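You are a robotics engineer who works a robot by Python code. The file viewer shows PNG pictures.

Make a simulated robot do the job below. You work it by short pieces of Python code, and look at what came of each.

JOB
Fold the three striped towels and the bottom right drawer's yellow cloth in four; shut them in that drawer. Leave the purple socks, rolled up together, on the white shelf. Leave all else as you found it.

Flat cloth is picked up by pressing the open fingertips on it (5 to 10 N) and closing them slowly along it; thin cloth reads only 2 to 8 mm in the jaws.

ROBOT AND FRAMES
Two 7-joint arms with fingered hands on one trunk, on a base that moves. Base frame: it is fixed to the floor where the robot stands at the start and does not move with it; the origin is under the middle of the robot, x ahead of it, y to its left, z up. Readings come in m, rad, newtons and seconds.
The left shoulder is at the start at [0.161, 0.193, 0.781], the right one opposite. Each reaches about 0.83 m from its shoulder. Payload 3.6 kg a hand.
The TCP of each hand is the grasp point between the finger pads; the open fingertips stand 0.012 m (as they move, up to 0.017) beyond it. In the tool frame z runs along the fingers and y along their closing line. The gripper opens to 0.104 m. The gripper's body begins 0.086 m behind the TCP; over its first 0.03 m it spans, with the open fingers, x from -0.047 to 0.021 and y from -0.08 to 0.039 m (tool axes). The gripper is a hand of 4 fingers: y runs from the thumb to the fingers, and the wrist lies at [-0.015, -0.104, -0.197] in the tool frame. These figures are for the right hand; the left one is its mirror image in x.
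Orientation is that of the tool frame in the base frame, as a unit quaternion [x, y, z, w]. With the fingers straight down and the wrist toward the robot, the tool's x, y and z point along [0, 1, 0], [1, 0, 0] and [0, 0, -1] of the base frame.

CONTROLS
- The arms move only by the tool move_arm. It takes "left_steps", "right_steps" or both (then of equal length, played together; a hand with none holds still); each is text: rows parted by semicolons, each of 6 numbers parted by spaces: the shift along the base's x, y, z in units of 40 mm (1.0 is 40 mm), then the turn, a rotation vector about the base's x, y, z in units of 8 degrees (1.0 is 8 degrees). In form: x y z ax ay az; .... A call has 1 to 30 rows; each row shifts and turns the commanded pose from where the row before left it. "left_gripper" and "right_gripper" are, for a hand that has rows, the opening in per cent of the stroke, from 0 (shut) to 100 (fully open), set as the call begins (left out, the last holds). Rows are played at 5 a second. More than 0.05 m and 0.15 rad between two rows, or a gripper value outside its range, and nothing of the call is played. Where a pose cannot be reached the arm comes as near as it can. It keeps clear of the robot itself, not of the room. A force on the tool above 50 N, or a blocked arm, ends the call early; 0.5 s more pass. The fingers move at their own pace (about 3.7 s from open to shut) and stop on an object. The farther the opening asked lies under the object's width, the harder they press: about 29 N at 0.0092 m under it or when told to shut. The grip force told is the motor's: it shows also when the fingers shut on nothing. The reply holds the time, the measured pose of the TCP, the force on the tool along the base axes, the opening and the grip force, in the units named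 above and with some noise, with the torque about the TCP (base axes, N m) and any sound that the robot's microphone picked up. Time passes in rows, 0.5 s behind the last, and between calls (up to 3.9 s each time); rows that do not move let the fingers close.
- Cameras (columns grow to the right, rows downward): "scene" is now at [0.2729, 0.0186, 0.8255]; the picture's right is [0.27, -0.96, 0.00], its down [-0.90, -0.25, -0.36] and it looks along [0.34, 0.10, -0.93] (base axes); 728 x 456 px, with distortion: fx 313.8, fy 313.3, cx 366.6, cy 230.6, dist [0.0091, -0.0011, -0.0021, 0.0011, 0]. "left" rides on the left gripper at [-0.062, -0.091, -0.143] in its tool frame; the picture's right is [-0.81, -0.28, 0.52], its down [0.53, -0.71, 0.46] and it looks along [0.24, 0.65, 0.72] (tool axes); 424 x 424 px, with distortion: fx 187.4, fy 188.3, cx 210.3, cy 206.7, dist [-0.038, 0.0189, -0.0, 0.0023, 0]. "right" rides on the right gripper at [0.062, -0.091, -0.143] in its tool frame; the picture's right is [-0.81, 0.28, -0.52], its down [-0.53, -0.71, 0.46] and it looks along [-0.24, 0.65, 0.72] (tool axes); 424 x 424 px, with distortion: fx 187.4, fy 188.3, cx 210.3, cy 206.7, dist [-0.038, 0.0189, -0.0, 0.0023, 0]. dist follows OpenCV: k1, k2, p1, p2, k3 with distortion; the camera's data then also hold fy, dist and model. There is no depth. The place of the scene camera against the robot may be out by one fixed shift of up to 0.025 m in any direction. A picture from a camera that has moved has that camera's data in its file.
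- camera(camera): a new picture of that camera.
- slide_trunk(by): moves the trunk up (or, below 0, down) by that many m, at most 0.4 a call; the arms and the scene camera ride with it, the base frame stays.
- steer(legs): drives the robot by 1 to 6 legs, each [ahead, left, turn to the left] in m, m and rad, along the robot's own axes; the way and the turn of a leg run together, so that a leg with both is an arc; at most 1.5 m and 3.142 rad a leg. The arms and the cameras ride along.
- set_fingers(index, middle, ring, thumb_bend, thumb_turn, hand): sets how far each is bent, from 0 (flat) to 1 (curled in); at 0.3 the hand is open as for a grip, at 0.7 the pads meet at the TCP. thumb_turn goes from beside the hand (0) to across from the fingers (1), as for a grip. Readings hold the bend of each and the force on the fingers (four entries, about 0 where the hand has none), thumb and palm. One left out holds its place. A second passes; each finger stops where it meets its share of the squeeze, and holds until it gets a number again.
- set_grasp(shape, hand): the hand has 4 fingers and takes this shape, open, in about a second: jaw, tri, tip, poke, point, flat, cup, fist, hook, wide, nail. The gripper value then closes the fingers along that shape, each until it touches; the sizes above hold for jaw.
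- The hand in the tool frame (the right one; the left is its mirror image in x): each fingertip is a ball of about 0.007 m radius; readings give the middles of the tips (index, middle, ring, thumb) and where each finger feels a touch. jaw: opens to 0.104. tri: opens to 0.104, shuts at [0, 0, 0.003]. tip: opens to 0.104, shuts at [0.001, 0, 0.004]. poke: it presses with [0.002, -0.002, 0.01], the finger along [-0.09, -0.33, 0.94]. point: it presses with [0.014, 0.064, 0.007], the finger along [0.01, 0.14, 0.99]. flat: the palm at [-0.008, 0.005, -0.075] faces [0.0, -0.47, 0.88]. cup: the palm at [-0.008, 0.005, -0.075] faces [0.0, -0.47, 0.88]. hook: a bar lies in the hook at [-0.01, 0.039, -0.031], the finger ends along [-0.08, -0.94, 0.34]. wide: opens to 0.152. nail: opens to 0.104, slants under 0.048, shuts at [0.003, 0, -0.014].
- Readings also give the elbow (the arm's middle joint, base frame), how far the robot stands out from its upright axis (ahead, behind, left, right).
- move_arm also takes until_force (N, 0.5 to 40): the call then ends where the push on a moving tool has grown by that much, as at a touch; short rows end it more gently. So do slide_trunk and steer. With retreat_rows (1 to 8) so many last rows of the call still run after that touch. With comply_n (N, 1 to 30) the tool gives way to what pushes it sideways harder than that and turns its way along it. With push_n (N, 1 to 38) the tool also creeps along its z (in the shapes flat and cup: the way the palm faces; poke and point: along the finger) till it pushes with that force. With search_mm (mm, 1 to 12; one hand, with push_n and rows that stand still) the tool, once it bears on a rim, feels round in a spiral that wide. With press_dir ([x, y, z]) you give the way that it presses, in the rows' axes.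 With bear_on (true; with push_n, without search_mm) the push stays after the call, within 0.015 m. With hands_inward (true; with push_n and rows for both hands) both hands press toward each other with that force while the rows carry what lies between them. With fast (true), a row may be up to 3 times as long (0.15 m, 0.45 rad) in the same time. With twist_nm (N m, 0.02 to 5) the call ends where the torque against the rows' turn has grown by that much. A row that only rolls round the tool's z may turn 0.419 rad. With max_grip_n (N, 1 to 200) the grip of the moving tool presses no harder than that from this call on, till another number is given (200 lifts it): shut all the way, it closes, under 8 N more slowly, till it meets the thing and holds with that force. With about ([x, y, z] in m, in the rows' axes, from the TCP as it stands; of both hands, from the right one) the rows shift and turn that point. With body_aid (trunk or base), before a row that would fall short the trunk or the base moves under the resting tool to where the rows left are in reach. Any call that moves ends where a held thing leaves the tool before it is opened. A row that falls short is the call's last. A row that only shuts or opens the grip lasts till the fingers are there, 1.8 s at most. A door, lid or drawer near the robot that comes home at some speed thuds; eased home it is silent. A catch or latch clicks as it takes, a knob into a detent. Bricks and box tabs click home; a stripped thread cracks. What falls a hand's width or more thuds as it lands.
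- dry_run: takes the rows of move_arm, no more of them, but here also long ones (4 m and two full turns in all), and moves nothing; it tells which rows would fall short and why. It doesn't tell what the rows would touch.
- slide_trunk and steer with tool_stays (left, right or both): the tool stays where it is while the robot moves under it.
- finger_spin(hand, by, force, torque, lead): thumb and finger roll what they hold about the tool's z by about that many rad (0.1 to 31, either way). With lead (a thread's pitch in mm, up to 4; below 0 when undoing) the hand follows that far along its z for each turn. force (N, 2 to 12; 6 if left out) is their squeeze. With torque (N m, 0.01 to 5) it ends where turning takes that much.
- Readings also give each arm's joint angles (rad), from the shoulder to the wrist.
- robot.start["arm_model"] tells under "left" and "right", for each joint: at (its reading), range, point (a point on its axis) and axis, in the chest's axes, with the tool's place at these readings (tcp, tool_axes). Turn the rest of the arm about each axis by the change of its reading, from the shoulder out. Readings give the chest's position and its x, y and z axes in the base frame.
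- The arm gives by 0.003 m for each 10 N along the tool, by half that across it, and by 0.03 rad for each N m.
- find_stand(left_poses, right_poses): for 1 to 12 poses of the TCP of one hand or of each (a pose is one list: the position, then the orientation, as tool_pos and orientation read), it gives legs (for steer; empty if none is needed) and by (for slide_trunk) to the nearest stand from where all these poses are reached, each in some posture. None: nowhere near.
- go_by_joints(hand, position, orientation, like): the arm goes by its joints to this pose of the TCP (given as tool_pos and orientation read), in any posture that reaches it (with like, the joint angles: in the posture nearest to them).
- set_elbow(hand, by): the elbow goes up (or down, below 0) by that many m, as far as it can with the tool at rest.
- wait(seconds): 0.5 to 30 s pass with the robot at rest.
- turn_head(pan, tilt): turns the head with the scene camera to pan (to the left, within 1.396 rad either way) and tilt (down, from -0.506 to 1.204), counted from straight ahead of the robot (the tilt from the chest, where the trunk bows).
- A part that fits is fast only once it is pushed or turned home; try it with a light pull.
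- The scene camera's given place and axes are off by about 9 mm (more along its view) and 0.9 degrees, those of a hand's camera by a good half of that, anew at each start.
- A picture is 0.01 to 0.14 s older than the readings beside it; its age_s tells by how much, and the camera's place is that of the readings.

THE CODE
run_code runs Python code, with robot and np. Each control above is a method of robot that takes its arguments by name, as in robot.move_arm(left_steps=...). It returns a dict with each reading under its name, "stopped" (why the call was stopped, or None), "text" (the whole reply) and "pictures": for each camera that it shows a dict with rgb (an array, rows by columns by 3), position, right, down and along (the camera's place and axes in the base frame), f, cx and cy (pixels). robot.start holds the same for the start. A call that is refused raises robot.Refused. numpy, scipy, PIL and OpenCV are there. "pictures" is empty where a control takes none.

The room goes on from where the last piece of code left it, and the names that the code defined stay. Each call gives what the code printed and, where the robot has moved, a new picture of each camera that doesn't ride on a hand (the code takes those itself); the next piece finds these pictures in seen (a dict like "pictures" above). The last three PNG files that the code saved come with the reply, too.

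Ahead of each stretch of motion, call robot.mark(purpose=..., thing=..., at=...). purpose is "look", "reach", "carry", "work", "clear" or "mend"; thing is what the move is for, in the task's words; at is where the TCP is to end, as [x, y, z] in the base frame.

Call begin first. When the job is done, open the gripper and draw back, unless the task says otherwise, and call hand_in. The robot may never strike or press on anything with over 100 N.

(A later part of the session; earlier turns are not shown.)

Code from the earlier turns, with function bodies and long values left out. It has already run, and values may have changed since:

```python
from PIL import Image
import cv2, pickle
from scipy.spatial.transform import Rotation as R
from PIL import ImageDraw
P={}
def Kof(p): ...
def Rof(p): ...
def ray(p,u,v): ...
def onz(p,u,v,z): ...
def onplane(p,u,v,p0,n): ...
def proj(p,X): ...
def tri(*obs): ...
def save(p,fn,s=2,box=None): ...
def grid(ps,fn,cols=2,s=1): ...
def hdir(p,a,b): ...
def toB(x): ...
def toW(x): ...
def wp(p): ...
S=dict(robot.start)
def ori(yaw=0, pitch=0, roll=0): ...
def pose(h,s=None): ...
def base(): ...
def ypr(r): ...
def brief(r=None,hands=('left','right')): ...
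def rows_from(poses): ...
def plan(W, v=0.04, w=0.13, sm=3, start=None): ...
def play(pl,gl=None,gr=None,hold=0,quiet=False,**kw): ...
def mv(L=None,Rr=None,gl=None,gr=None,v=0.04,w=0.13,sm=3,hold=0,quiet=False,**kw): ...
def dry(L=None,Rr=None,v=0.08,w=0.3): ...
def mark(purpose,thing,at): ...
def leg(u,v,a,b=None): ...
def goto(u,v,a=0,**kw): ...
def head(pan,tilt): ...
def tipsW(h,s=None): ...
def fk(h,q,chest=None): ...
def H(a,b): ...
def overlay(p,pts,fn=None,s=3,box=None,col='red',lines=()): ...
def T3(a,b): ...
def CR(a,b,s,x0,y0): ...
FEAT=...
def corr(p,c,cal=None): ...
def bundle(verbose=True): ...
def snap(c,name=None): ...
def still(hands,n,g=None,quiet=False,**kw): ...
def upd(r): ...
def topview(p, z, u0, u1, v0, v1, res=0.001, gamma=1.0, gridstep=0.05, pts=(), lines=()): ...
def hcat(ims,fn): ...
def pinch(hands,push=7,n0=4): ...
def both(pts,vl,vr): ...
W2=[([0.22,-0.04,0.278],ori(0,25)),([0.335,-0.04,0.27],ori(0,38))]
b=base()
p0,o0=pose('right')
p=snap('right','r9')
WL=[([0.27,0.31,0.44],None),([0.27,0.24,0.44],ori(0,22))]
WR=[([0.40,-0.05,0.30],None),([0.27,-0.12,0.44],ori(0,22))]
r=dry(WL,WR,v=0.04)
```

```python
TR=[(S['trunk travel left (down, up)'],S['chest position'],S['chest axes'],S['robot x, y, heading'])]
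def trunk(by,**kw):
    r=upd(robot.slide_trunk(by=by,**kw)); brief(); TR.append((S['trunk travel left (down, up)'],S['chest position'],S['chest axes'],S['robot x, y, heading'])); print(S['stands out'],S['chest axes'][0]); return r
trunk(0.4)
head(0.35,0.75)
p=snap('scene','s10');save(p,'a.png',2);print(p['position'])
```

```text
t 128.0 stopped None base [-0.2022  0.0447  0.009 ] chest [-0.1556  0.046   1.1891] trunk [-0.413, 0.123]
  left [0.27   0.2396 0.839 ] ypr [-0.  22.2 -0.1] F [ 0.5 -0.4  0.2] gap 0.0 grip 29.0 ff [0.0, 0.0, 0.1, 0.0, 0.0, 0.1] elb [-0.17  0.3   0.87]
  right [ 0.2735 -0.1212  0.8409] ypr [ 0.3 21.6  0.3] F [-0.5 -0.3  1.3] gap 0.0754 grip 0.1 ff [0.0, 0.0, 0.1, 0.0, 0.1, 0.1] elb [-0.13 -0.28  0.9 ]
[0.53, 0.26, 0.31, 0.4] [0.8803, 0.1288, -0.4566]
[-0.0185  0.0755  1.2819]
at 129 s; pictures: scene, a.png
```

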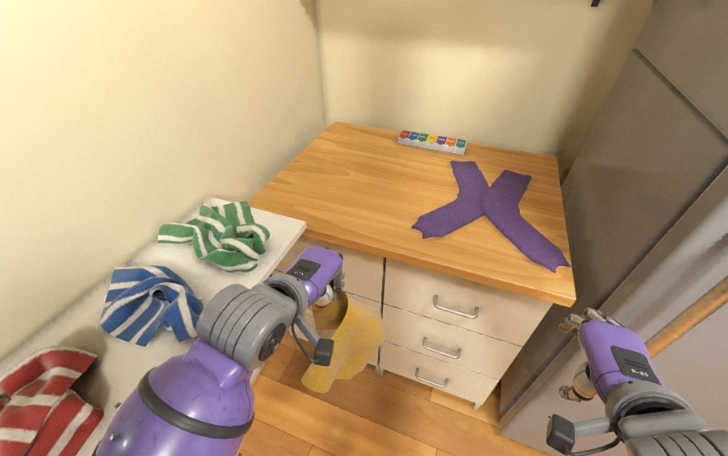

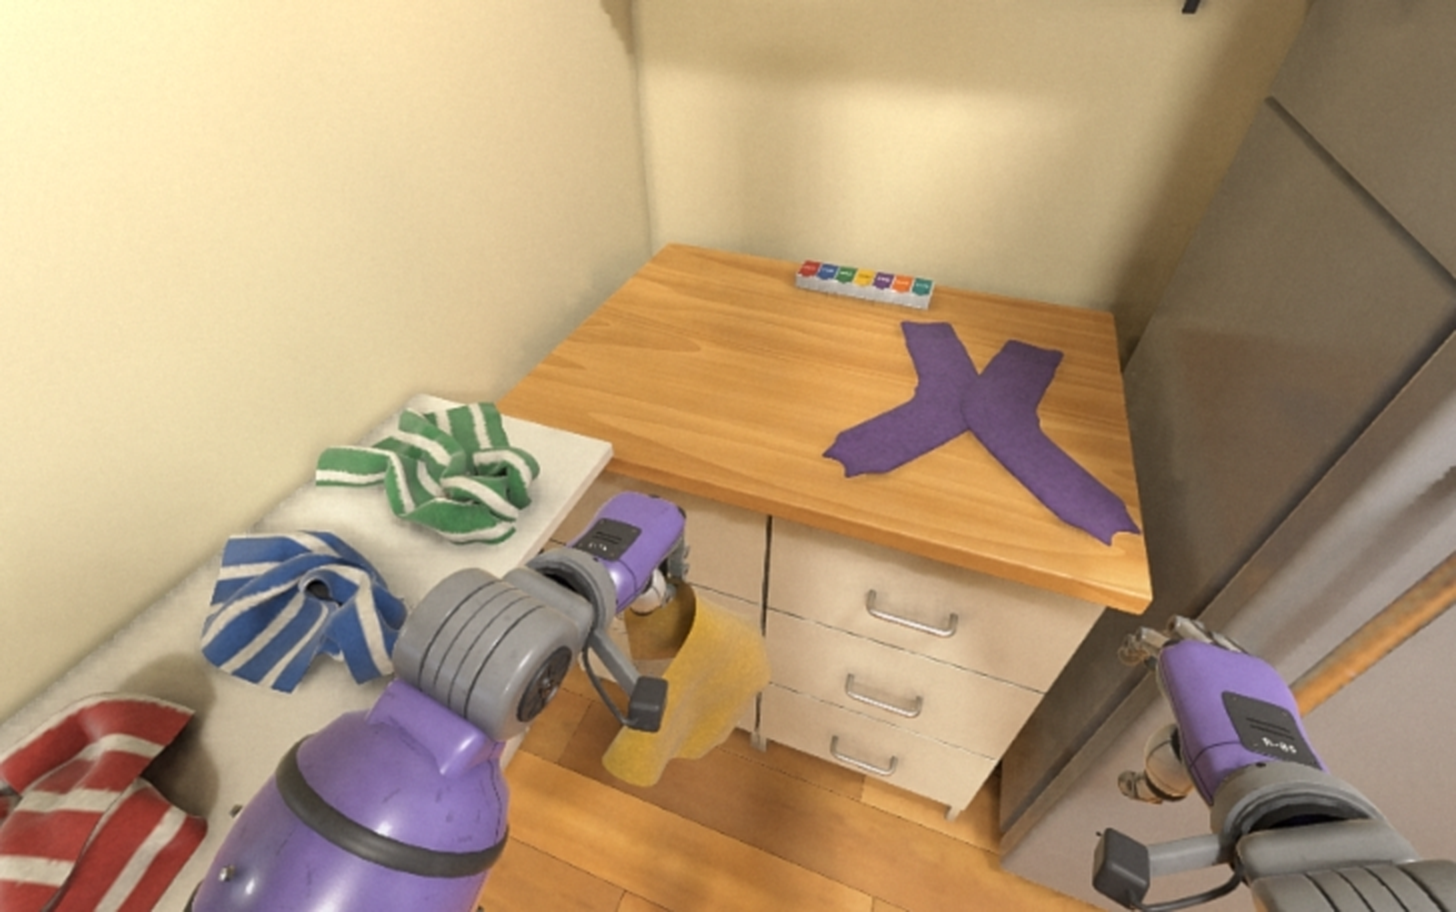

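```python
FEAT['cBL']+= [('s10',H(670,243))]
FEAT['cBR']=[('s2',H(940,571)),('s10',H(1114,313))]
FEAT['cFR']=[('s4',H(1195,37)),('s10',H(1152,598))]
FEAT['shFR']=[('s3',H(902,527)),('s10',H(612,443))]
FEAT['toe1']=[('s2',H(321,858)),('s10',H(823,456))]
FEAT['cuff1']=[('s2',H(634,596)),('s10',H(902,322))]
FEAT['cuff2']=[('s2',H(891,606)),('s10',H(1063,351))]
FEAT['C']+=[('s10',H(1045,692))]; FEAT['D']+=[('s10',H(997,760))]; FEAT['A']+=[('s10',H(765,607))]
bundle()
s10=P['s10']
hcat([topview(s10,0.765,0.4,1.06,-0.25,0.75,0.001),topview(s10,0.79,-0.25,0.52,0.3,0.75,0.001)],'a.png')
```

```text
{'s': array([ 0.0059,  0.004 ,  0.0076,  0.0026,  0.0027, -0.0013, -0.0114, -0.0042,  0.0108]), 'l': array([0.0024, 0.0048, 0.002 , 0.0045, 0.0017, 0.0017, 0.    , 0.    , 0.    ]), 'r': array([-0.0057,  0.0004,  0.0003, -0.0051,  0.0035,  0.0127,  0.    ,  0.    ,  0.    ])} rms 0.6169101023279956
A (array([0.4849, 0.2143, 0.5174]), [0.001, 0.0013, 0.0012, 0.0004, 0.0002, 0.0019])
B (array([0.4859, 0.2146, 0.3076]), [0.0026, 0.001, 0.0005, 0.0003, 0.0022])
C (array([ 0.4875, -0.1624,  0.5158]), [0.0001, 0.0007, 0.0005, 0.0009, 0.0002, 0.0014, 0.0003, 0.0011])
D (array([ 0.4847, -0.1611,  0.3102]), [0.0019, 0.0029, 0.0003, 0.0022, 0.0008, 0.0018, 0.0013, 0.0006])
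E (array([0.4858, 0.5902, 0.3062]), [0.001, 0.0003, 0.001, 0.0008])
floor1 (array([ 0.4779,  0.0018, -0.0095]), [0.0026, 0.0012, 0.0035, 0.0041, 0.0015])
botR (array([ 0.4842, -0.1624,  0.1016]), [0.0022, 0.0004, 0.0011, 0.0023, 0.0019])
backTR (array([ 0.5984, -0.1321,  0.2151]), [0.0029, 0.0029])
backTL (array([0.6145, 0.1888, 0.2023]), [0.0007, 0.0007])
ftL (array([0.1791, 0.2096, 0.3076]), [0.0001, 0.0002, 0.0002])
ftR (array([ 0.1803, -0.1619,  0.3063]), [0.0004, 0.0003, 0.0004])
clNL (array([0.2451, 0.1743, 0.1038]), [0.0012, 0.0012])
cBL (array([1.0425, 0.6021, 0.7634]), [0.0018, 0.0012, 0.002])
cBR (array([ 1.0651, -0.1854,  0.7583]), [0.0004, 0.0004])
cFR (array([ 0.4678, -0.1843,  0.7603]), [0.0001, 0.0001])
shFR (array([0.4455, 0.3969, 0.8045]), [0.0005, 0.0005])
toe1 (array([0.5508, 0.1704, 0.767 ]), [0.0004, 0.0004])
cuff1 (array([0.8951, 0.1324, 0.7705]), [0.0001, 0.0001])
cuff2 (array([ 0.8967, -0.1047,  0.7691]), [0.0012, 0.0012])
[[0.4, -0.1], [-0.0, 0.1], [0.0, -0.3], [0.7, 0.2], [0.2, 0.1], [-0.6, 0.4], [-0.2, -0.1], [-0.9, -0.1], [0.3, 0.3], [-0.0, 0.5]]
at 129 s; pictures: a.png
```

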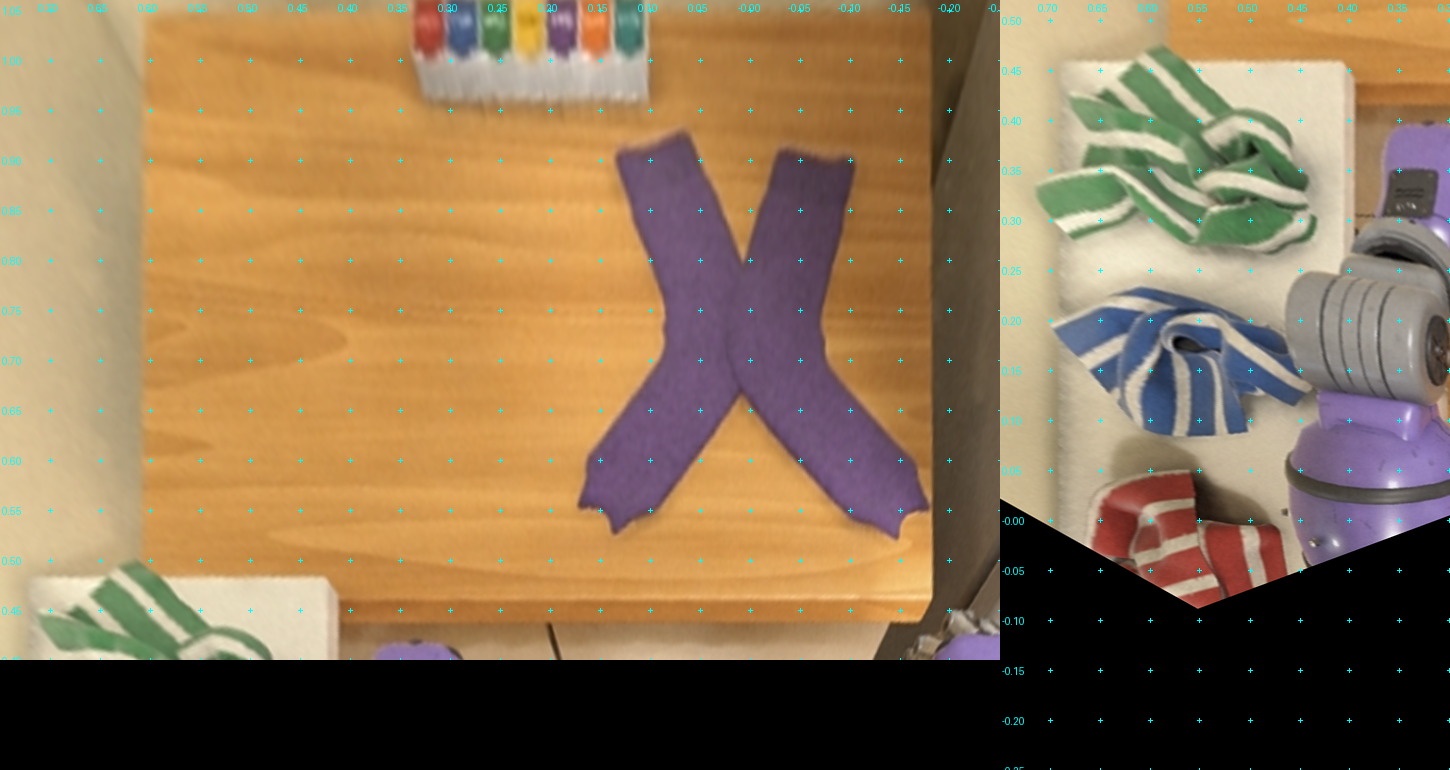

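```python
mark("carry","the yellow cloth",[0.66,0.3,1.2])
trunk(0.115)
WL=[([0.26,0.20,1.2],ori(0,55))]
WR=[([0.20,-0.10,0.95],ori(15,40))]
dry(WL,WR,v=0.04)
```

```text
t 131.4 stopped None base [-0.2022  0.0447  0.009 ] chest [-0.2155  0.0455  1.3094] trunk [-0.528, 0.008]
  left [0.2692 0.2401 0.9522] ypr [-0.1 21.7 -0.3] F [ 0.3 -0.7  0. ] gap 0.0 grip 29.4 ff [0.0, 0.1, 0.0, 0.0, 0.0, 0.1] elb [-0.17  0.3   1.  ]
  right [ 0.2723 -0.1206  0.9546] ypr [ 0.1 21.4  0.3] F [-0.3 -0.6  1.1] gap 0.0754 grip 0.1 ff [0.0, 0.0, 0.0, 0.1, 0.1, 0.0] elb [-0.16 -0.22  1.  ]
[0.53, 0.26, 0.31, 0.33] [0.9777, 0.1431, -0.1539]
dry(7 rows): every row is in reach
left fingertips at the last pose, as now bent (base frame): [[0.236, 0.228, 1.201], [0.233, 0.246, 1.201], [0.228, 0.261, 1.204], [0.225, 0.232, 1.191]]
right fingertips at the last pose, as now bent (base frame): [[0.244, -0.052, 0.977], [0.25, -0.068, 0.977], [0.254, -0.083, 0.98], [0.184, -0.084, 0.921]]
at 132 s; pictures: scene
```

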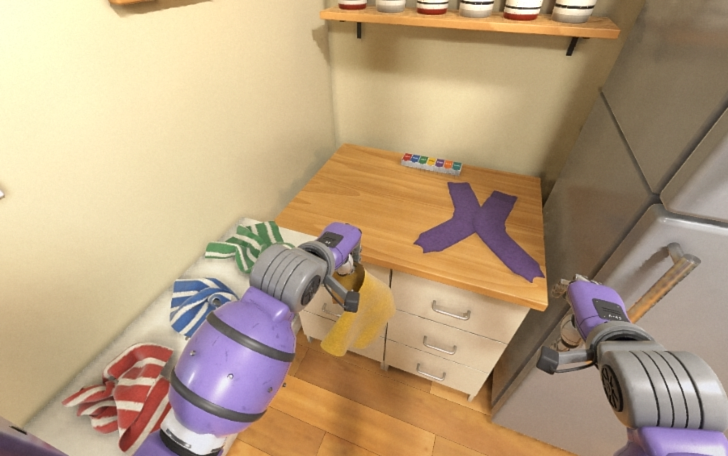

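```python
s11=snap('scene','s11')
print('left wall things',onplane(s11,2,193,[0,0.675,0],[0,1,0]),onplane(s11,112,3,[0,0.675,0],[0,1,0]),onplane(s11,170,0,[0,0.675,0],[0,1,0]))
print('wall shelf',tri((s11,320,14),(P['s2'],*H(175,122))),tri((s11,619,33),(P['s2'],*H(989,82))))
print('fridge handle top',tri((s11,692,261),(P['s1'],*H(585,280))))
mv(WL,WR,v=0.04,gr=75)
goto(0.22,0.12,0.10)
head(0.15,0.85)
p=snap('scene','s12');save(p,'a.png',2)
grid([snap('left','l12'),snap('right','r12')],'b.png',2,2)
```

```text
left wall things [0.0602 0.675  1.1484] [0.341  0.675  1.3317] [0.4559 0.675  1.3235]
wall shelf (array([0.9438, 0.6182, 1.2378]), [0.0018, 0.0018]) (array([ 0.9497, -0.1866,  1.2401]), [0.0001, 0.0001])
fridge handle top (array([ 0.3775, -0.276 ,  1.0499]), [0.0009, 0.0009])
t 135.6 stopped None base [-0.2022  0.0447  0.009 ] chest [-0.2156  0.0453  1.3096] trunk [-0.528, 0.008]
  left [0.2604 0.1997 1.2029] ypr [ 0.2 55.2  0.1] F [ 1.3 -1.4  0.3] gap 0.0 grip 28.7 ff [0.1, 0.1, 0.0, 0.0, 0.1, 0.0] elb [-0.13  0.3   1.01]
  right [ 0.201  -0.1009  0.9521] ypr [15.  40.2 -0.3] F [-0.5  0.5  1.9] gap 0.0806 grip 0.2 ff [0.1, 0.0, 0.0, 0.0, 0.1, 0.0] elb [-0.27 -0.27  1.03]
t 138.7 stopped None base [0.2214 0.1244 0.103 ] chest [0.2112 0.1228 1.3096] trunk [-0.529, 0.008]
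  left [0.6699 0.3227 1.2022] ypr [ 5.8 55.5  0.3] F [ 1.6 -0.9  0.4] gap 0.0 grip 28.9 ff [0.1, 0.0, 0.0, 0.0, 0.1, 0.0] elb [0.27 0.39 1.01]
  right [0.6399 0.0188 0.9522] ypr [20.6 40.2 -0.2] F [-0.4  0.3  2. ] gap 0.0806 grip 0.0 ff [0.0, 0.0, 0.0, 0.0, 0.0, 0.0] elb [ 0.19 -0.19  1.03]
at 141 s; pictures: scene, a.png, b.png
```

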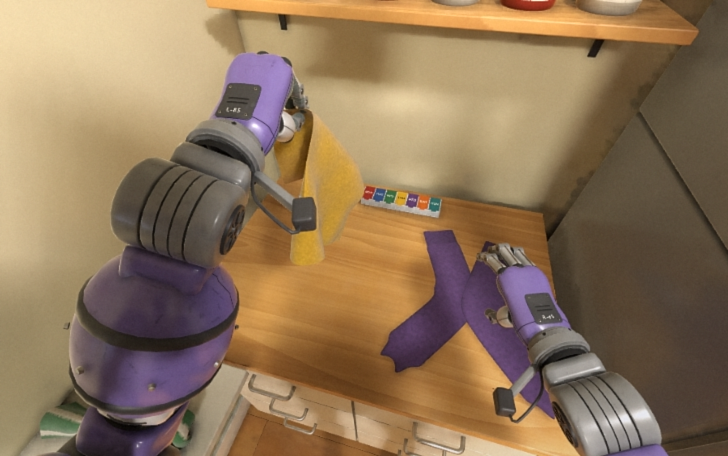

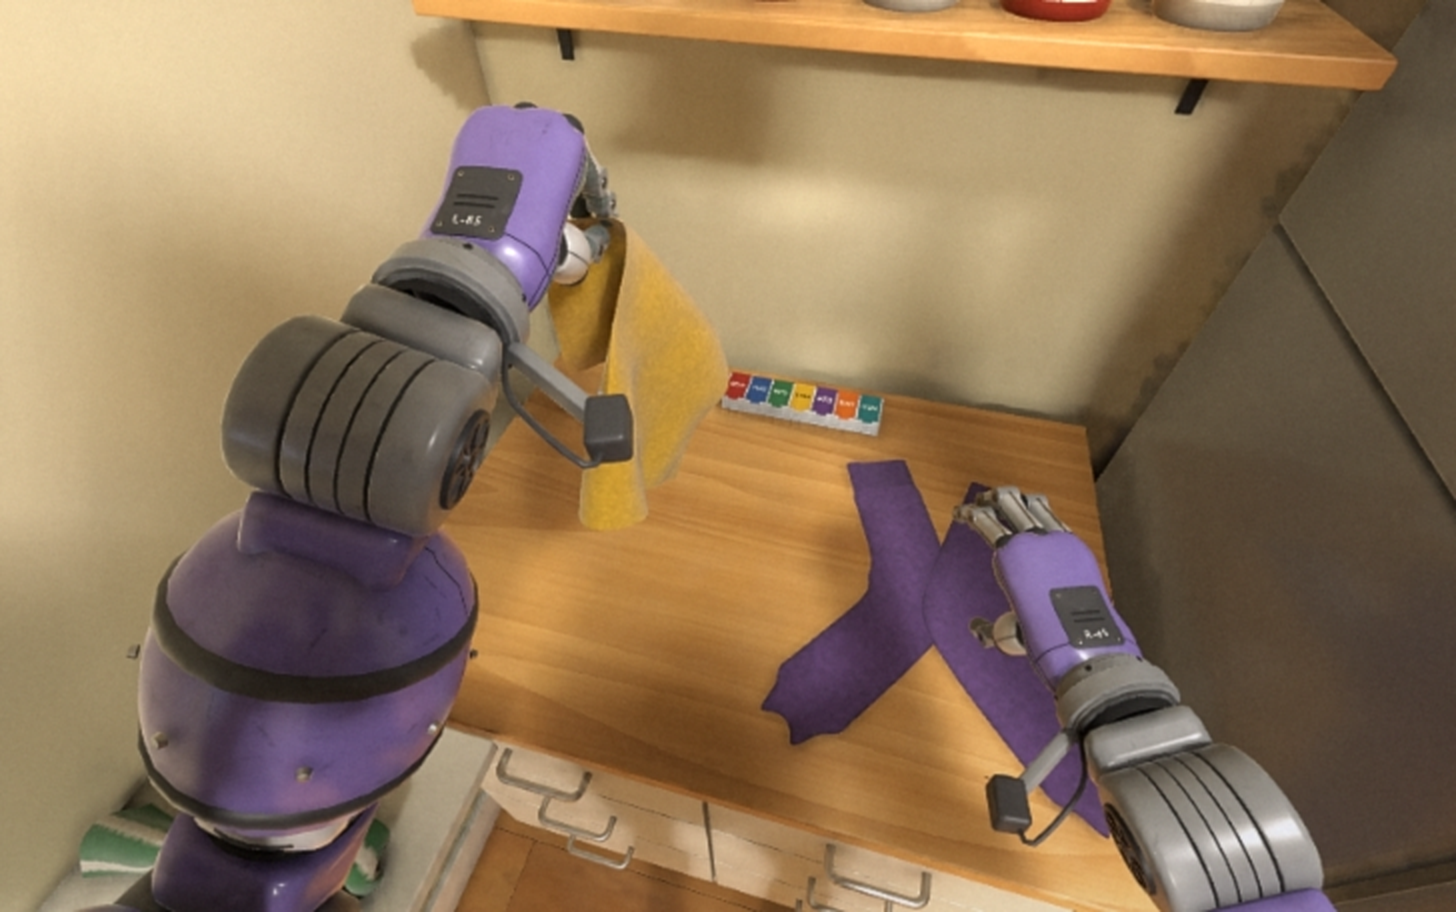

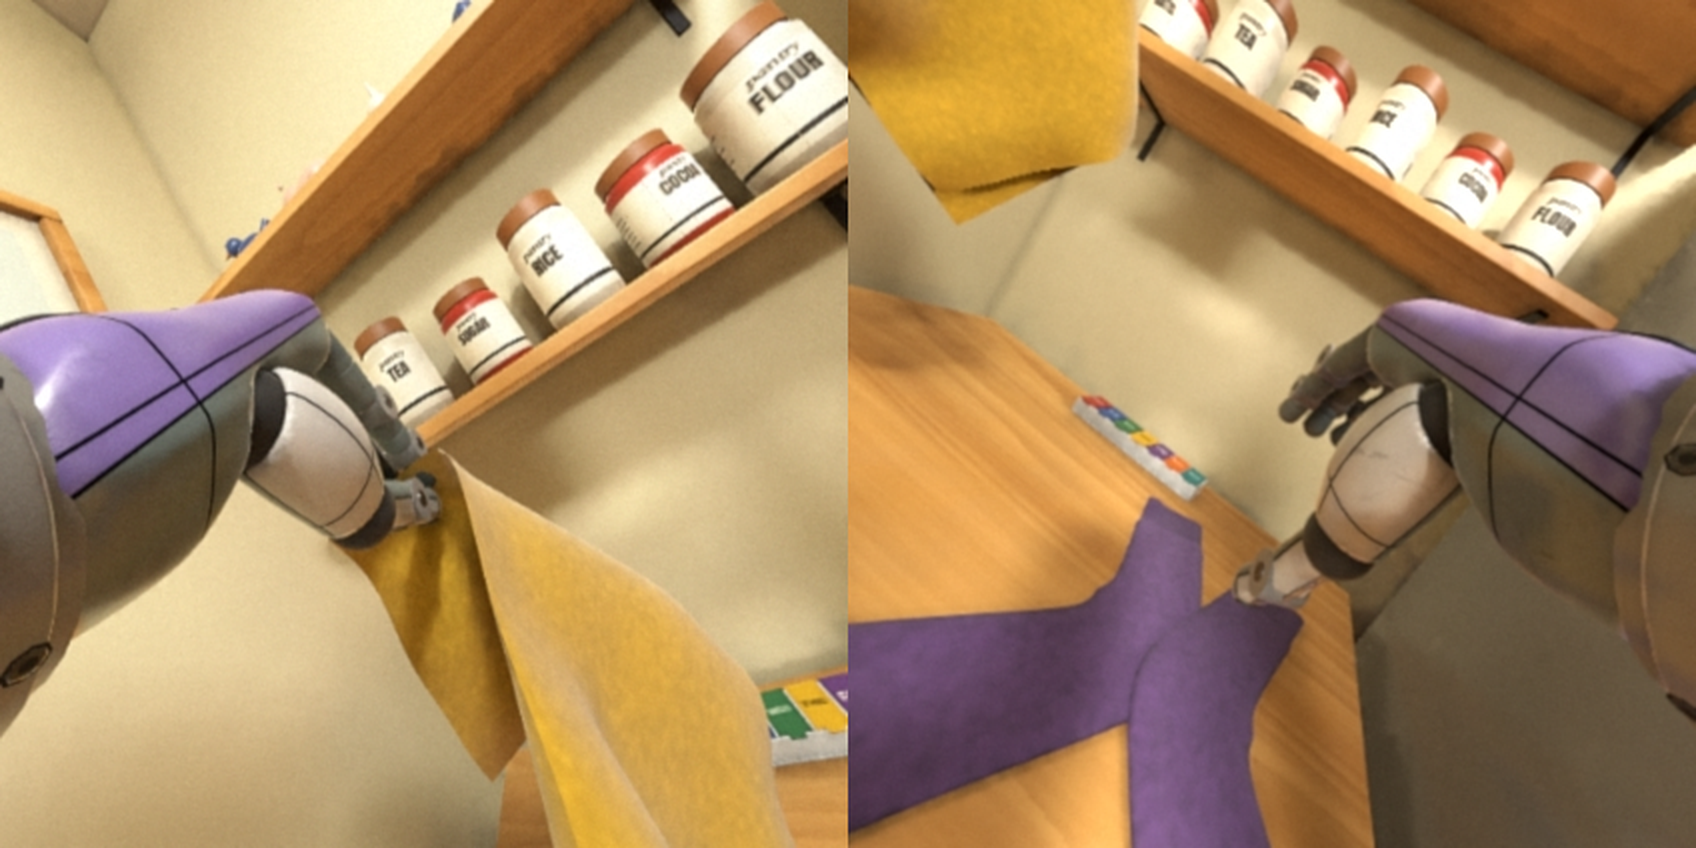

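```python
def unit(x): x=np.array(x,float); return x/np.linalg.norm(x)
def frame(z,y):
    z=unit(z); y=np.array(y,float); y=unit(y-z*(y@z)); return R.from_matrix(np.array([np.cross(y,z),y,z]).T)
def shake(h,yaw,down=0,roll=0):
    # tool z horizontal at yaw (deg), tilted down; closing line horizontal, index on top; roll>0 turns the fingers' side up (palm down)
    a=np.radians(yaw); e=np.radians(down); z=[np.cos(a)*np.cos(e),np.sin(a)*np.cos(e),-np.sin(e)]
    s=1 if h=='right' else -1
    y=s*np.array([np.sin(a),-np.cos(a),0.]); up=s*np.cross(y,z)
    r=np.radians(roll); return frame(z,y*np.cos(r)+up*np.sin(r))
mark("reach","a corner of the yellow cloth",[0.63,0.15,0.92])
WR=[([0.63,0.13,0.92],shake('right',72,10))]
r=dry(Rr=WR)
if 'every row' in r['text']:
    mv(Rr=WR)
    p=snap('scene','s12');save(p,'a.png',4,(220,80,460,320))
    grid([snap('left','l12'),snap('right','r12')],'b.png',2,2)
```

```text
dry(5 rows): every row is in reach
right fingertips at the last pose, as now bent (base frame): [[0.651, 0.211, 0.925], [0.652, 0.208, 0.908], [0.651, 0.202, 0.893], [0.56, 0.225, 0.918]]
t 144.6 stopped None base [0.2216 0.1245 0.103 ] chest [0.211  0.1228 1.3096] trunk [-0.529, 0.008]
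  right [0.6295 0.1299 0.9197] ypr [-19.   -1.2  79.9] F [-2.2  4.8  2.4] gap 0.0806 grip 0.0 ff [0.0, 0.0, 0.0, 0.0, 0.1, 0.0] elb [ 0.24 -0.18  1.01]
at 145 s; pictures: scene, a.png, b.png
```

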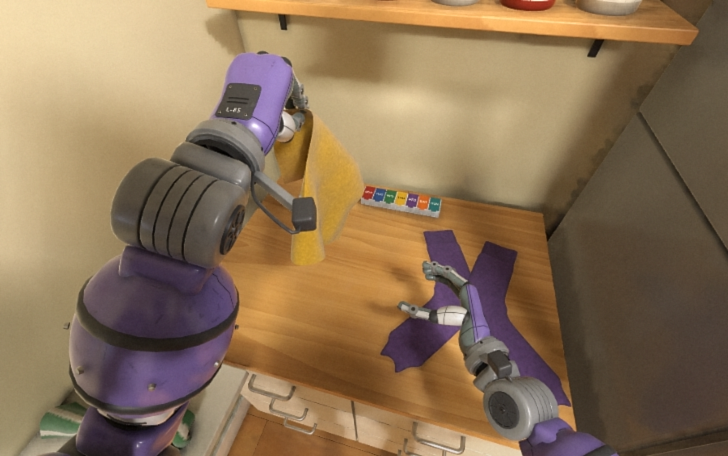

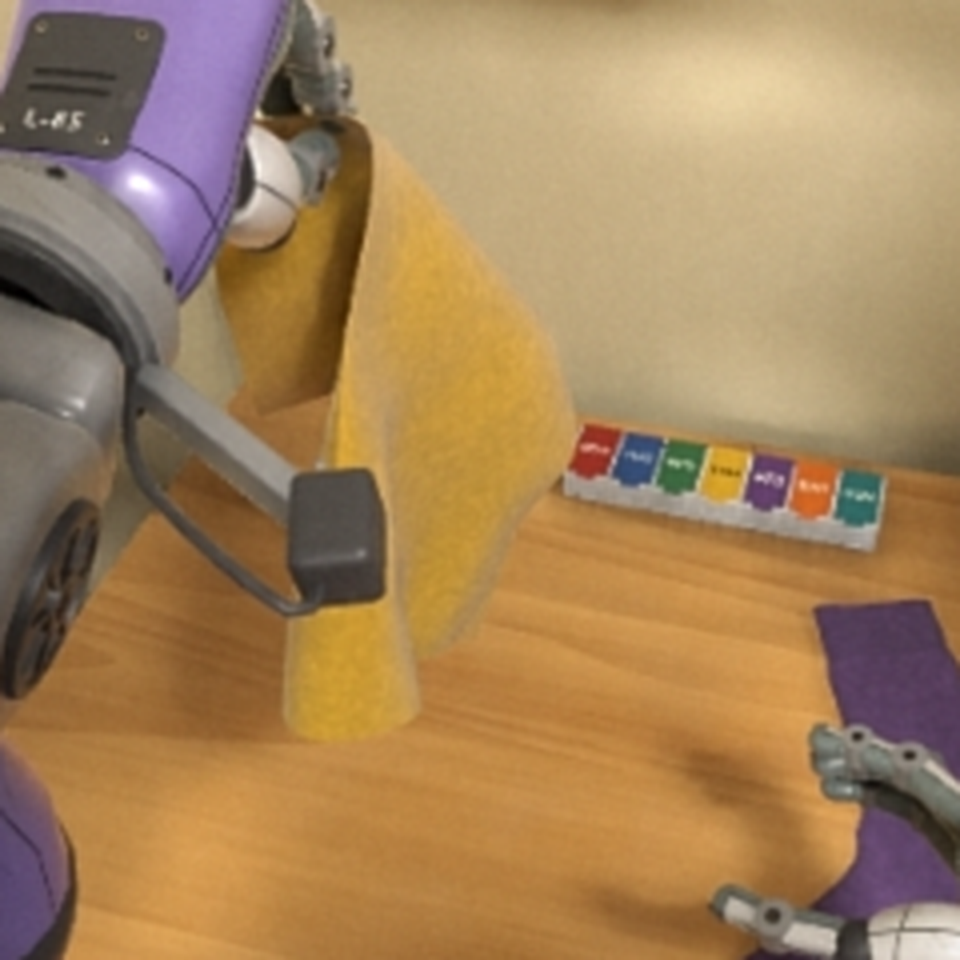

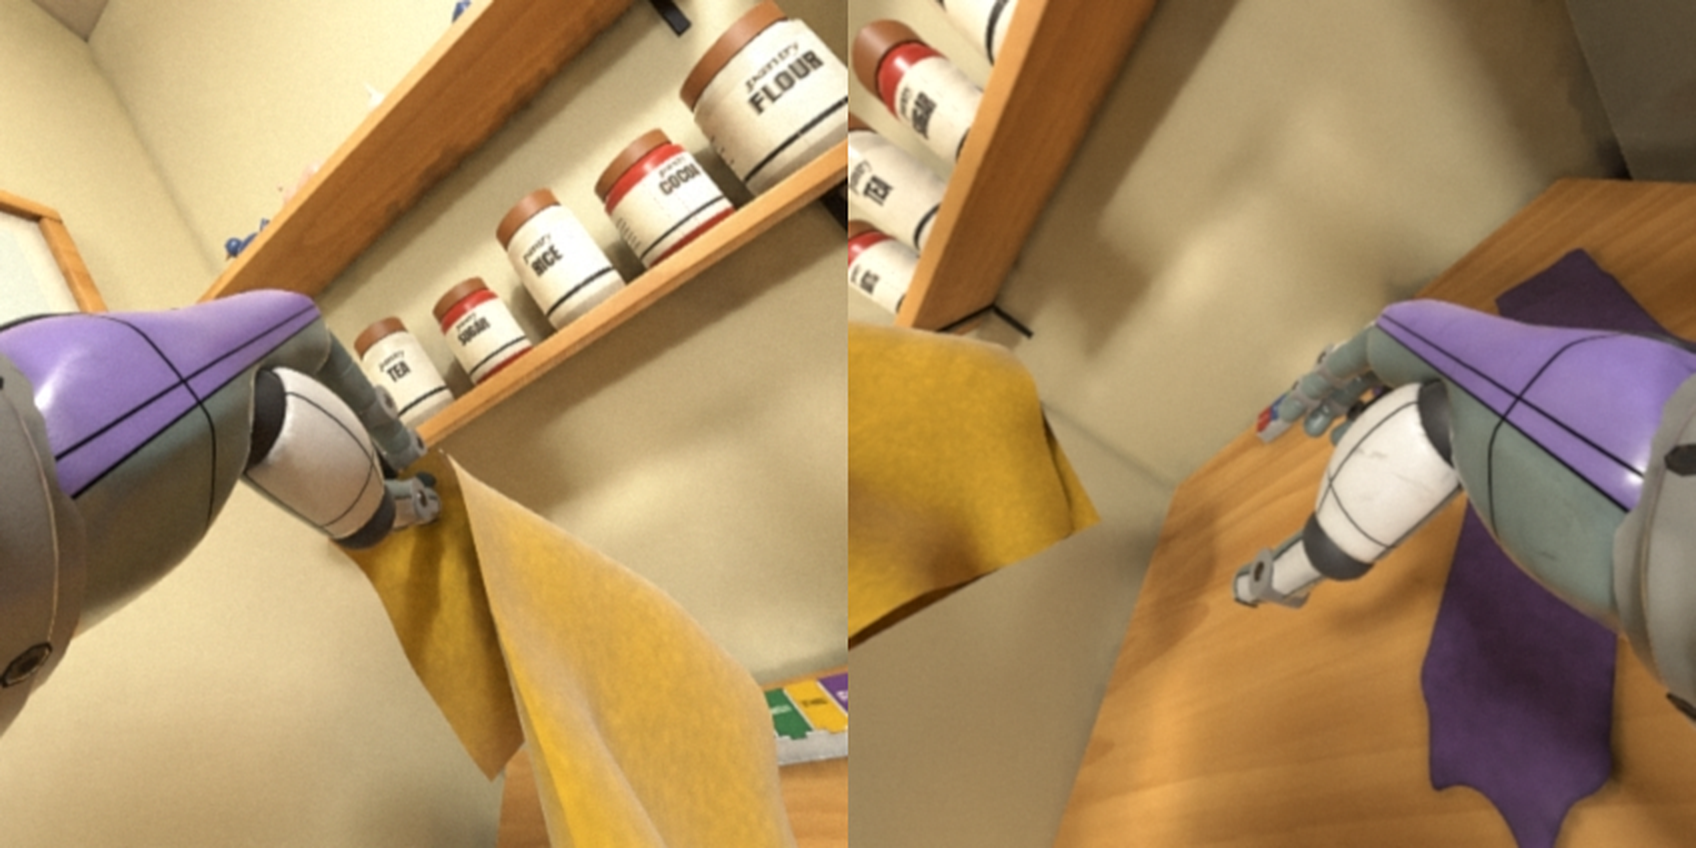

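```python
s12,l12,r12=P['s12'],P['l12'],P['r12']
def epi(p,u,v,d0=0.1,d1=0.7,n=25):
    o,d=ray(p,u,v); return np.array([o+d*t for t in np.linspace(d0,d1,n)])
def virt(p,target,fov=50,size=640,gamma=1.0):
    # upright virtual pinhole view from the camera's place toward target
    a=unit(np.array(target)-p['position']); r=unit(np.cross(a,[0,0,1.])) if abs(a[2])<0.98 else np.array([0,-1.,0]); r=unit(r-a*(r@a)); d=np.cross(a,r)
    f=size/2/np.tan(np.radians(fov/2)); c=(size-1)/2
    xs,ys=np.meshgrid((np.arange(size)-c)/f,(np.arange(size)-c)/f)
    Dn=xs[...,None]*r+ys[...,None]*d+a; Xc=Dn@Rof(p); zc=np.maximum(Xc[...,2],1e-3); x=Xc[...,0]/zc;y=Xc[...,1]/zc
    k1,k2,p1,p2,k3=p['dist']; r2=x*x+y*y; rad=1+k1*r2+k2*r2*r2
    mx=p['f']*(x*rad+2*p1*x*y+p2*(r2+2*x*x))+p['cx']; my=p['fy']*(y*rad+p1*(r2+2*y*y)+2*p2*x*y)+p['cy']; mx[r2>4]=-10
    img=cv2.remap(p['rgb'],mx.astype(np.float32),my.astype(np.float32),cv2.INTER_CUBIC)
    if gamma!=1: img=(255*(img/255.)**gamma).astype(np.uint8)
    return dict(rgb=img,position=p['position'],right=r,down=d,along=a,f=f,fy=f,cx=c,cy=c,dist=np.zeros(5))
def ticks(im,step=100):
    d=ImageDraw.Draw(im)
    for x in range(step,im.width,step): d.line([x,0,x,6],fill='white'); d.text((x+2,2),str(x),fill='white')
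    for y in range(step,im.height,step): d.line([0,y,6,y],fill='white'); d.text((8,y-5),str(y),fill='white')
    return im
HIST=[]
V={}
def views(target,cams=('scene','left','right'),fov=(40,70,70),size=600,fn='a.png',pts=(),lines=(),new=True,gamma=1.0):
    ims=[]
    for c,f in zip(cams,fov):
        if new: p=snap(c,c[0]); HIST.append(p)
        V[c[0]]=virt(P[c[0]],target,f,size,gamma); ims.append(ticks(overlay(V[c[0]],pts,None,1,lines=lines)))
    hcat(ims,fn)
e=epi(r12,*H(1100-848,521),0.2,0.55,8);print(e)
views([0.68,0.3,1.03],fov=(36,90,70),pts=e)
```

```text
[[0.6132 0.2003 0.9712]
 [0.6407 0.241  0.9616]
 [0.6682 0.2816 0.9519]
 [0.6958 0.3222 0.9423]
 [0.7233 0.3628 0.9327]
 [0.7508 0.4034 0.9231]
 [0.7784 0.444  0.9135]
 [0.8059 0.4846 0.9038]]
at 145 s; pictures: a.png
```

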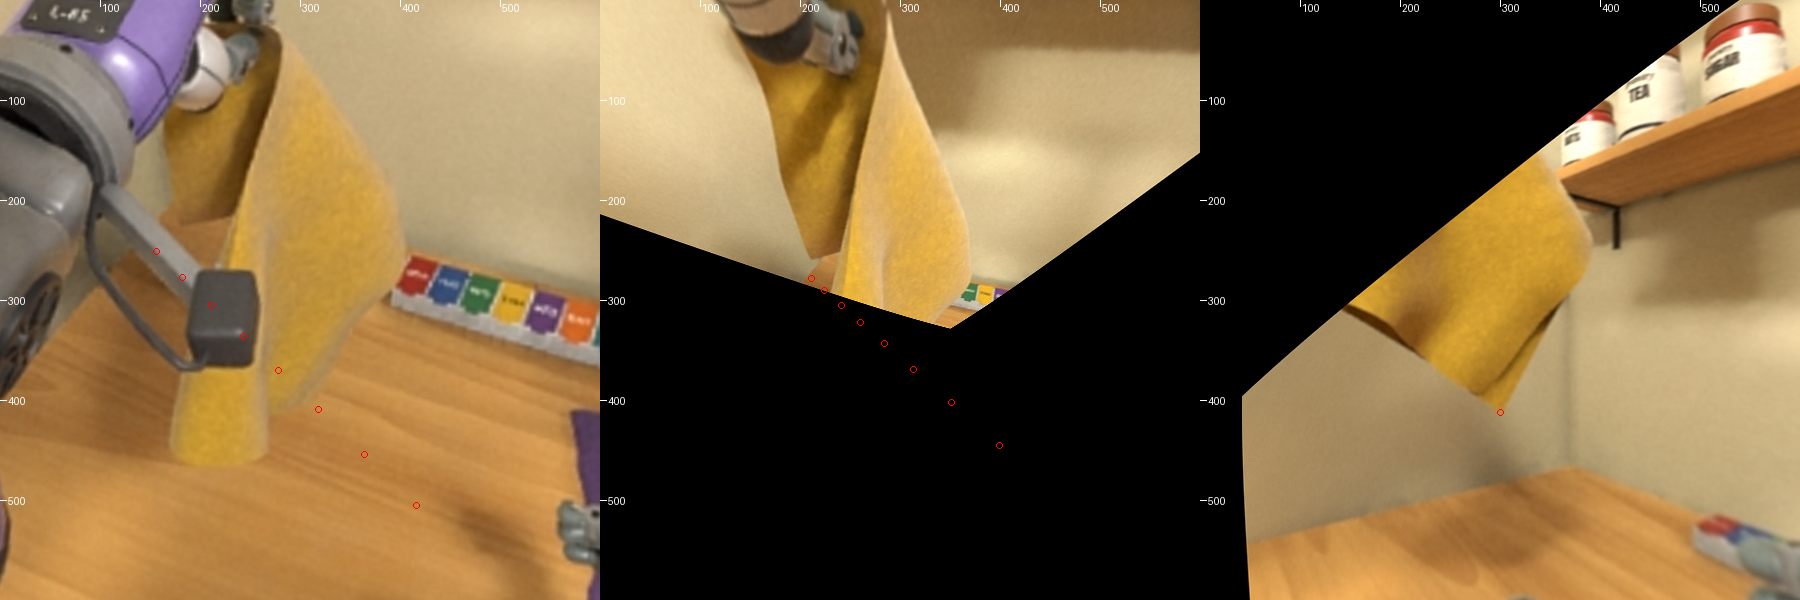

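```python
T=[0.69,0.28,1.01]
views(T,cams=('scene','right'),fov=(22,44),size=800,new=False)
a=V['s']['rgb'].astype(float); 
def yel(rgb):
    a=cv2.GaussianBlur(rgb,(0,0),2).astype(float)+1; k=(a[...,1]-a[...,2])/(a[...,0]+a[...,1]+a[...,2]); g=a[...,1]/a[...,0]
    return np.dstack([np.clip((k-0.1)*900,0,255),np.clip((g-0.55)*900,0,255),np.clip(a[...,1],0,255)]).astype(np.uint8)
hcat([ticks(Image.fromarray(yel(V[c]['rgb']))) for c in 'sr'],'b.png')
```

```text
at 145 s; pictures: a.png, b.png
```

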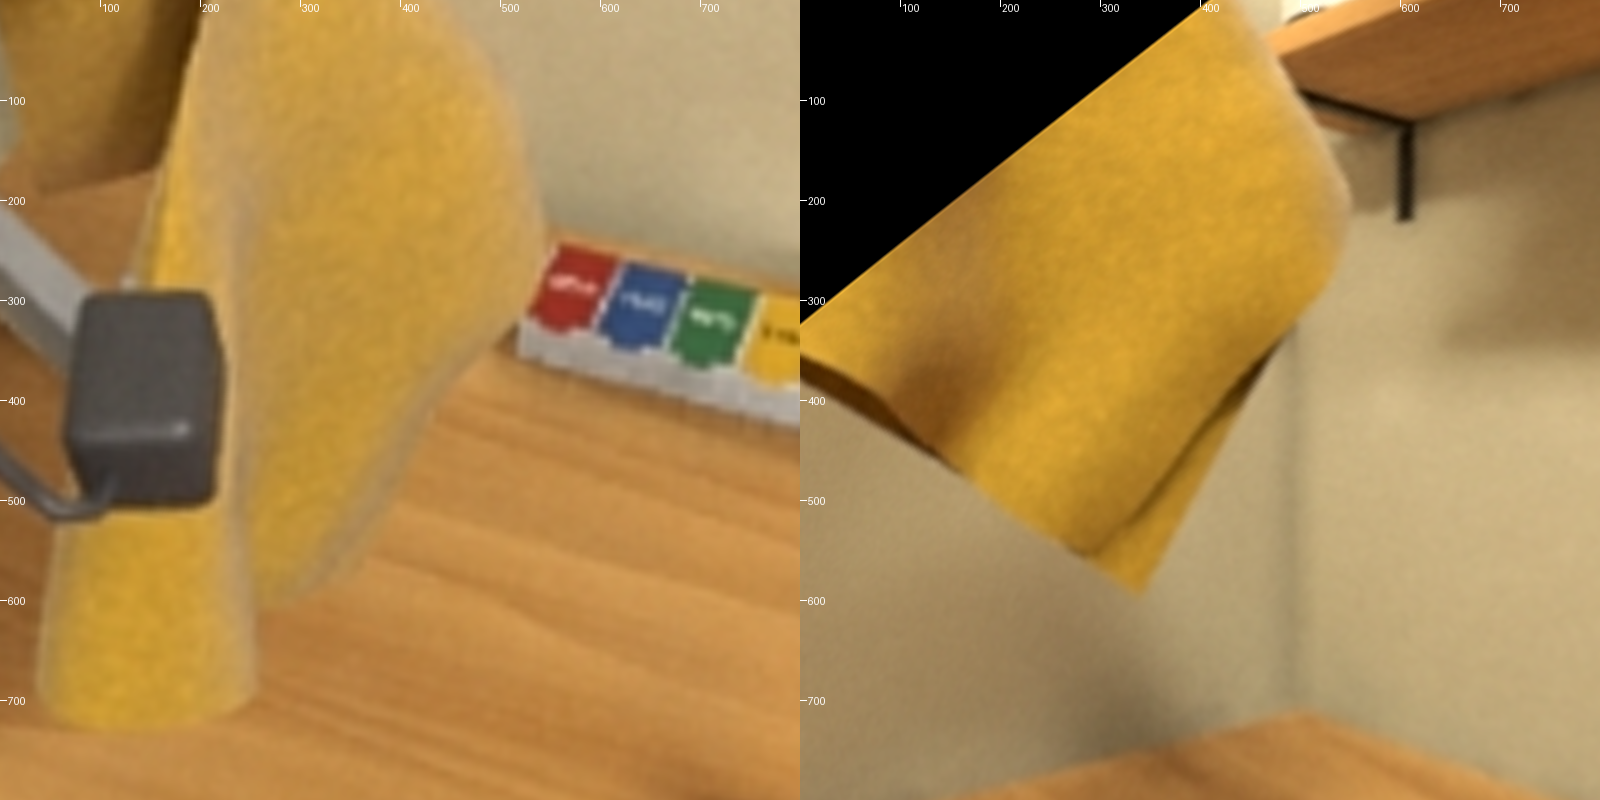

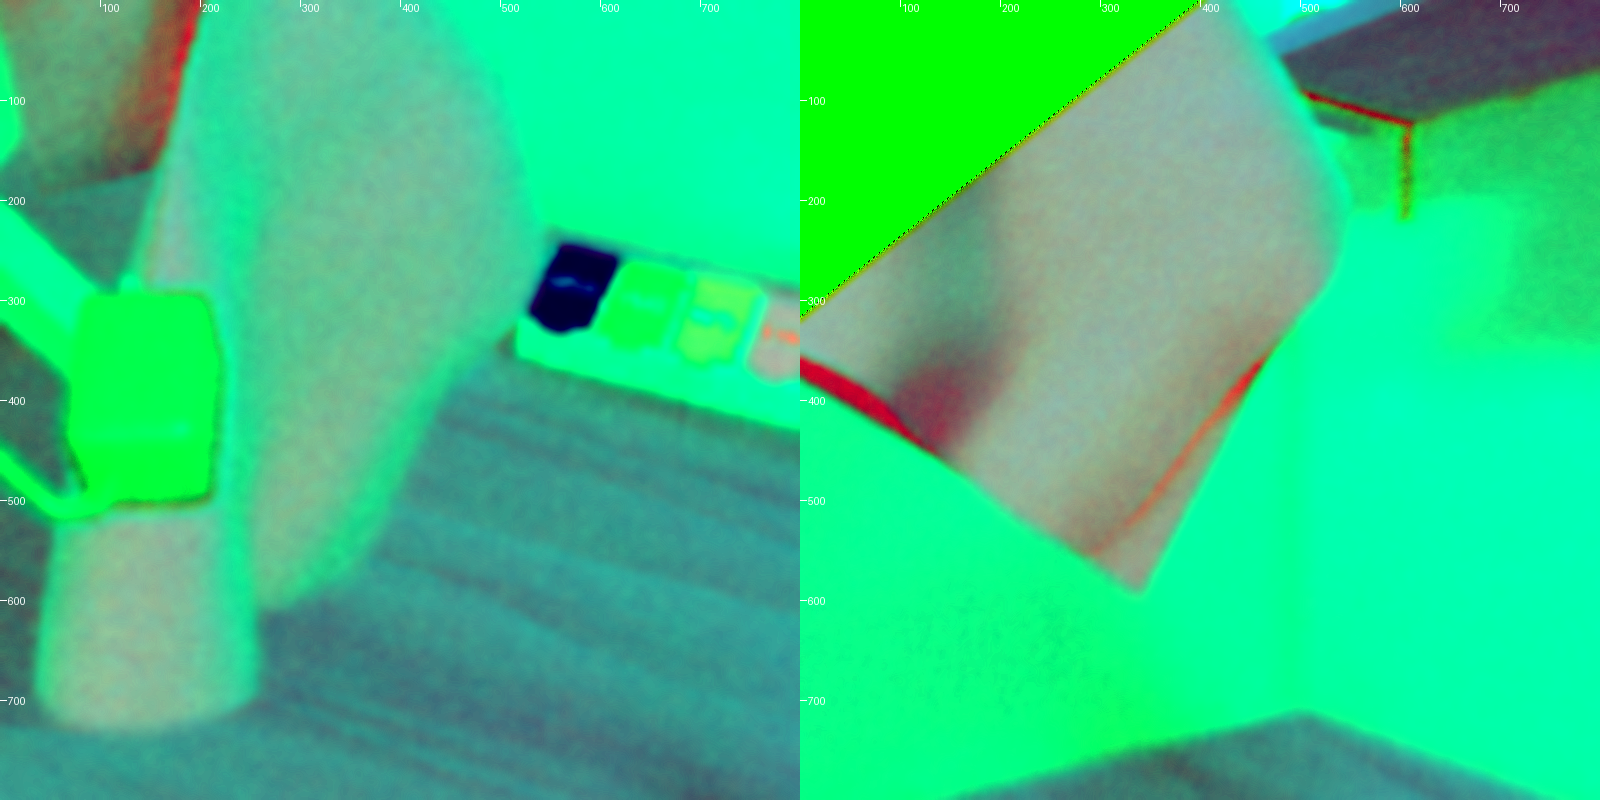

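```python
def T2(a,b,c1='s',c2='r'):
    X,e=tri((V[c1],*a),(V[c2],*b)); return X,e
pl=pose('left')[0]
for n,a,b in [('corner',(352,573),(338,595)),('bump',(545,240),(550,220)),('bump2',(520,320),(525,295)),('ridge',(280,605),(290,555)),('tube',(250,705),(60,385))]:
    X,e=T2(a,b); print(n,X,e,np.linalg.norm(X-pl))
X,e=tri((s12,*CR(240,410,4,220,80)),(l12,*H(493,780)));print('NL',X,e,np.linalg.norm(X-pl))
```

```text
corner [0.6743 0.2892 0.9505] [0.0009, 0.0009] 0.254157358100862
bump [0.7138 0.245  1.0609] [0.0047, 0.0047] 0.1674116646083806
bump2 [0.7066 0.2484 1.0385] [0.0048, 0.0048] 0.18373767120640538
ridge [0.6563 0.2988 0.9602] [0.0055, 0.0055] 0.24372024771626954
tube [0.5826 0.2759 1.0128] [0.0013, 0.0013] 0.2139072381047149
NL [0.7779 0.4516 0.9676] [0.0002, 0.0002] 0.28879161273746257
at 145 s; pictures: none, as the robot has not moved
```

```python
G=np.array([0.669,0.284,0.973]); o=shake('right',42,0)
mark("reach","a corner of the yellow cloth",G)
WR=[(G+[-0.03,-0.04,-0.055],o),(G+[0,0,-0.04],None),(G,None)]
r=dry(Rr=WR)
if 'every row' in r['text']:
    mv(Rr=WR,v=[0.035,0.02,0.012],gr=65)
    views(G,cams=('scene','right'),fov=(26,60),size=800,pts=[G])
```

```text
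dry(4 rows): every row is in reach
right fingertips at the last pose, as now bent (base frame): [[0.661, 0.347, 0.979], [0.662, 0.346, 0.962], [0.66, 0.343, 0.946], [0.59, 0.406, 0.972]]
>> the right forearm leant on something, up to 32 N
t 146.8 stopped stopped in row 1 (right hand): the arm was blocked (forearm on something outside); the commanded pose is now the measured one base [0.2217 0.1245 0.105 ] chest [0.2106 0.1231 1.3097] trunk [-0.529, 0.008]
  right [0.628  0.1324 0.9188] ypr [-18.7  -0.8  79.8] F [-2.3  4.6  2.2] gap 0.0806 grip 0.0 ff [0.0, 0.0, 0.0, 0.0, 0.0, 0.1] elb [ 0.32 -0.24  1.06]
at 147 s; pictures: scene, a.png
```

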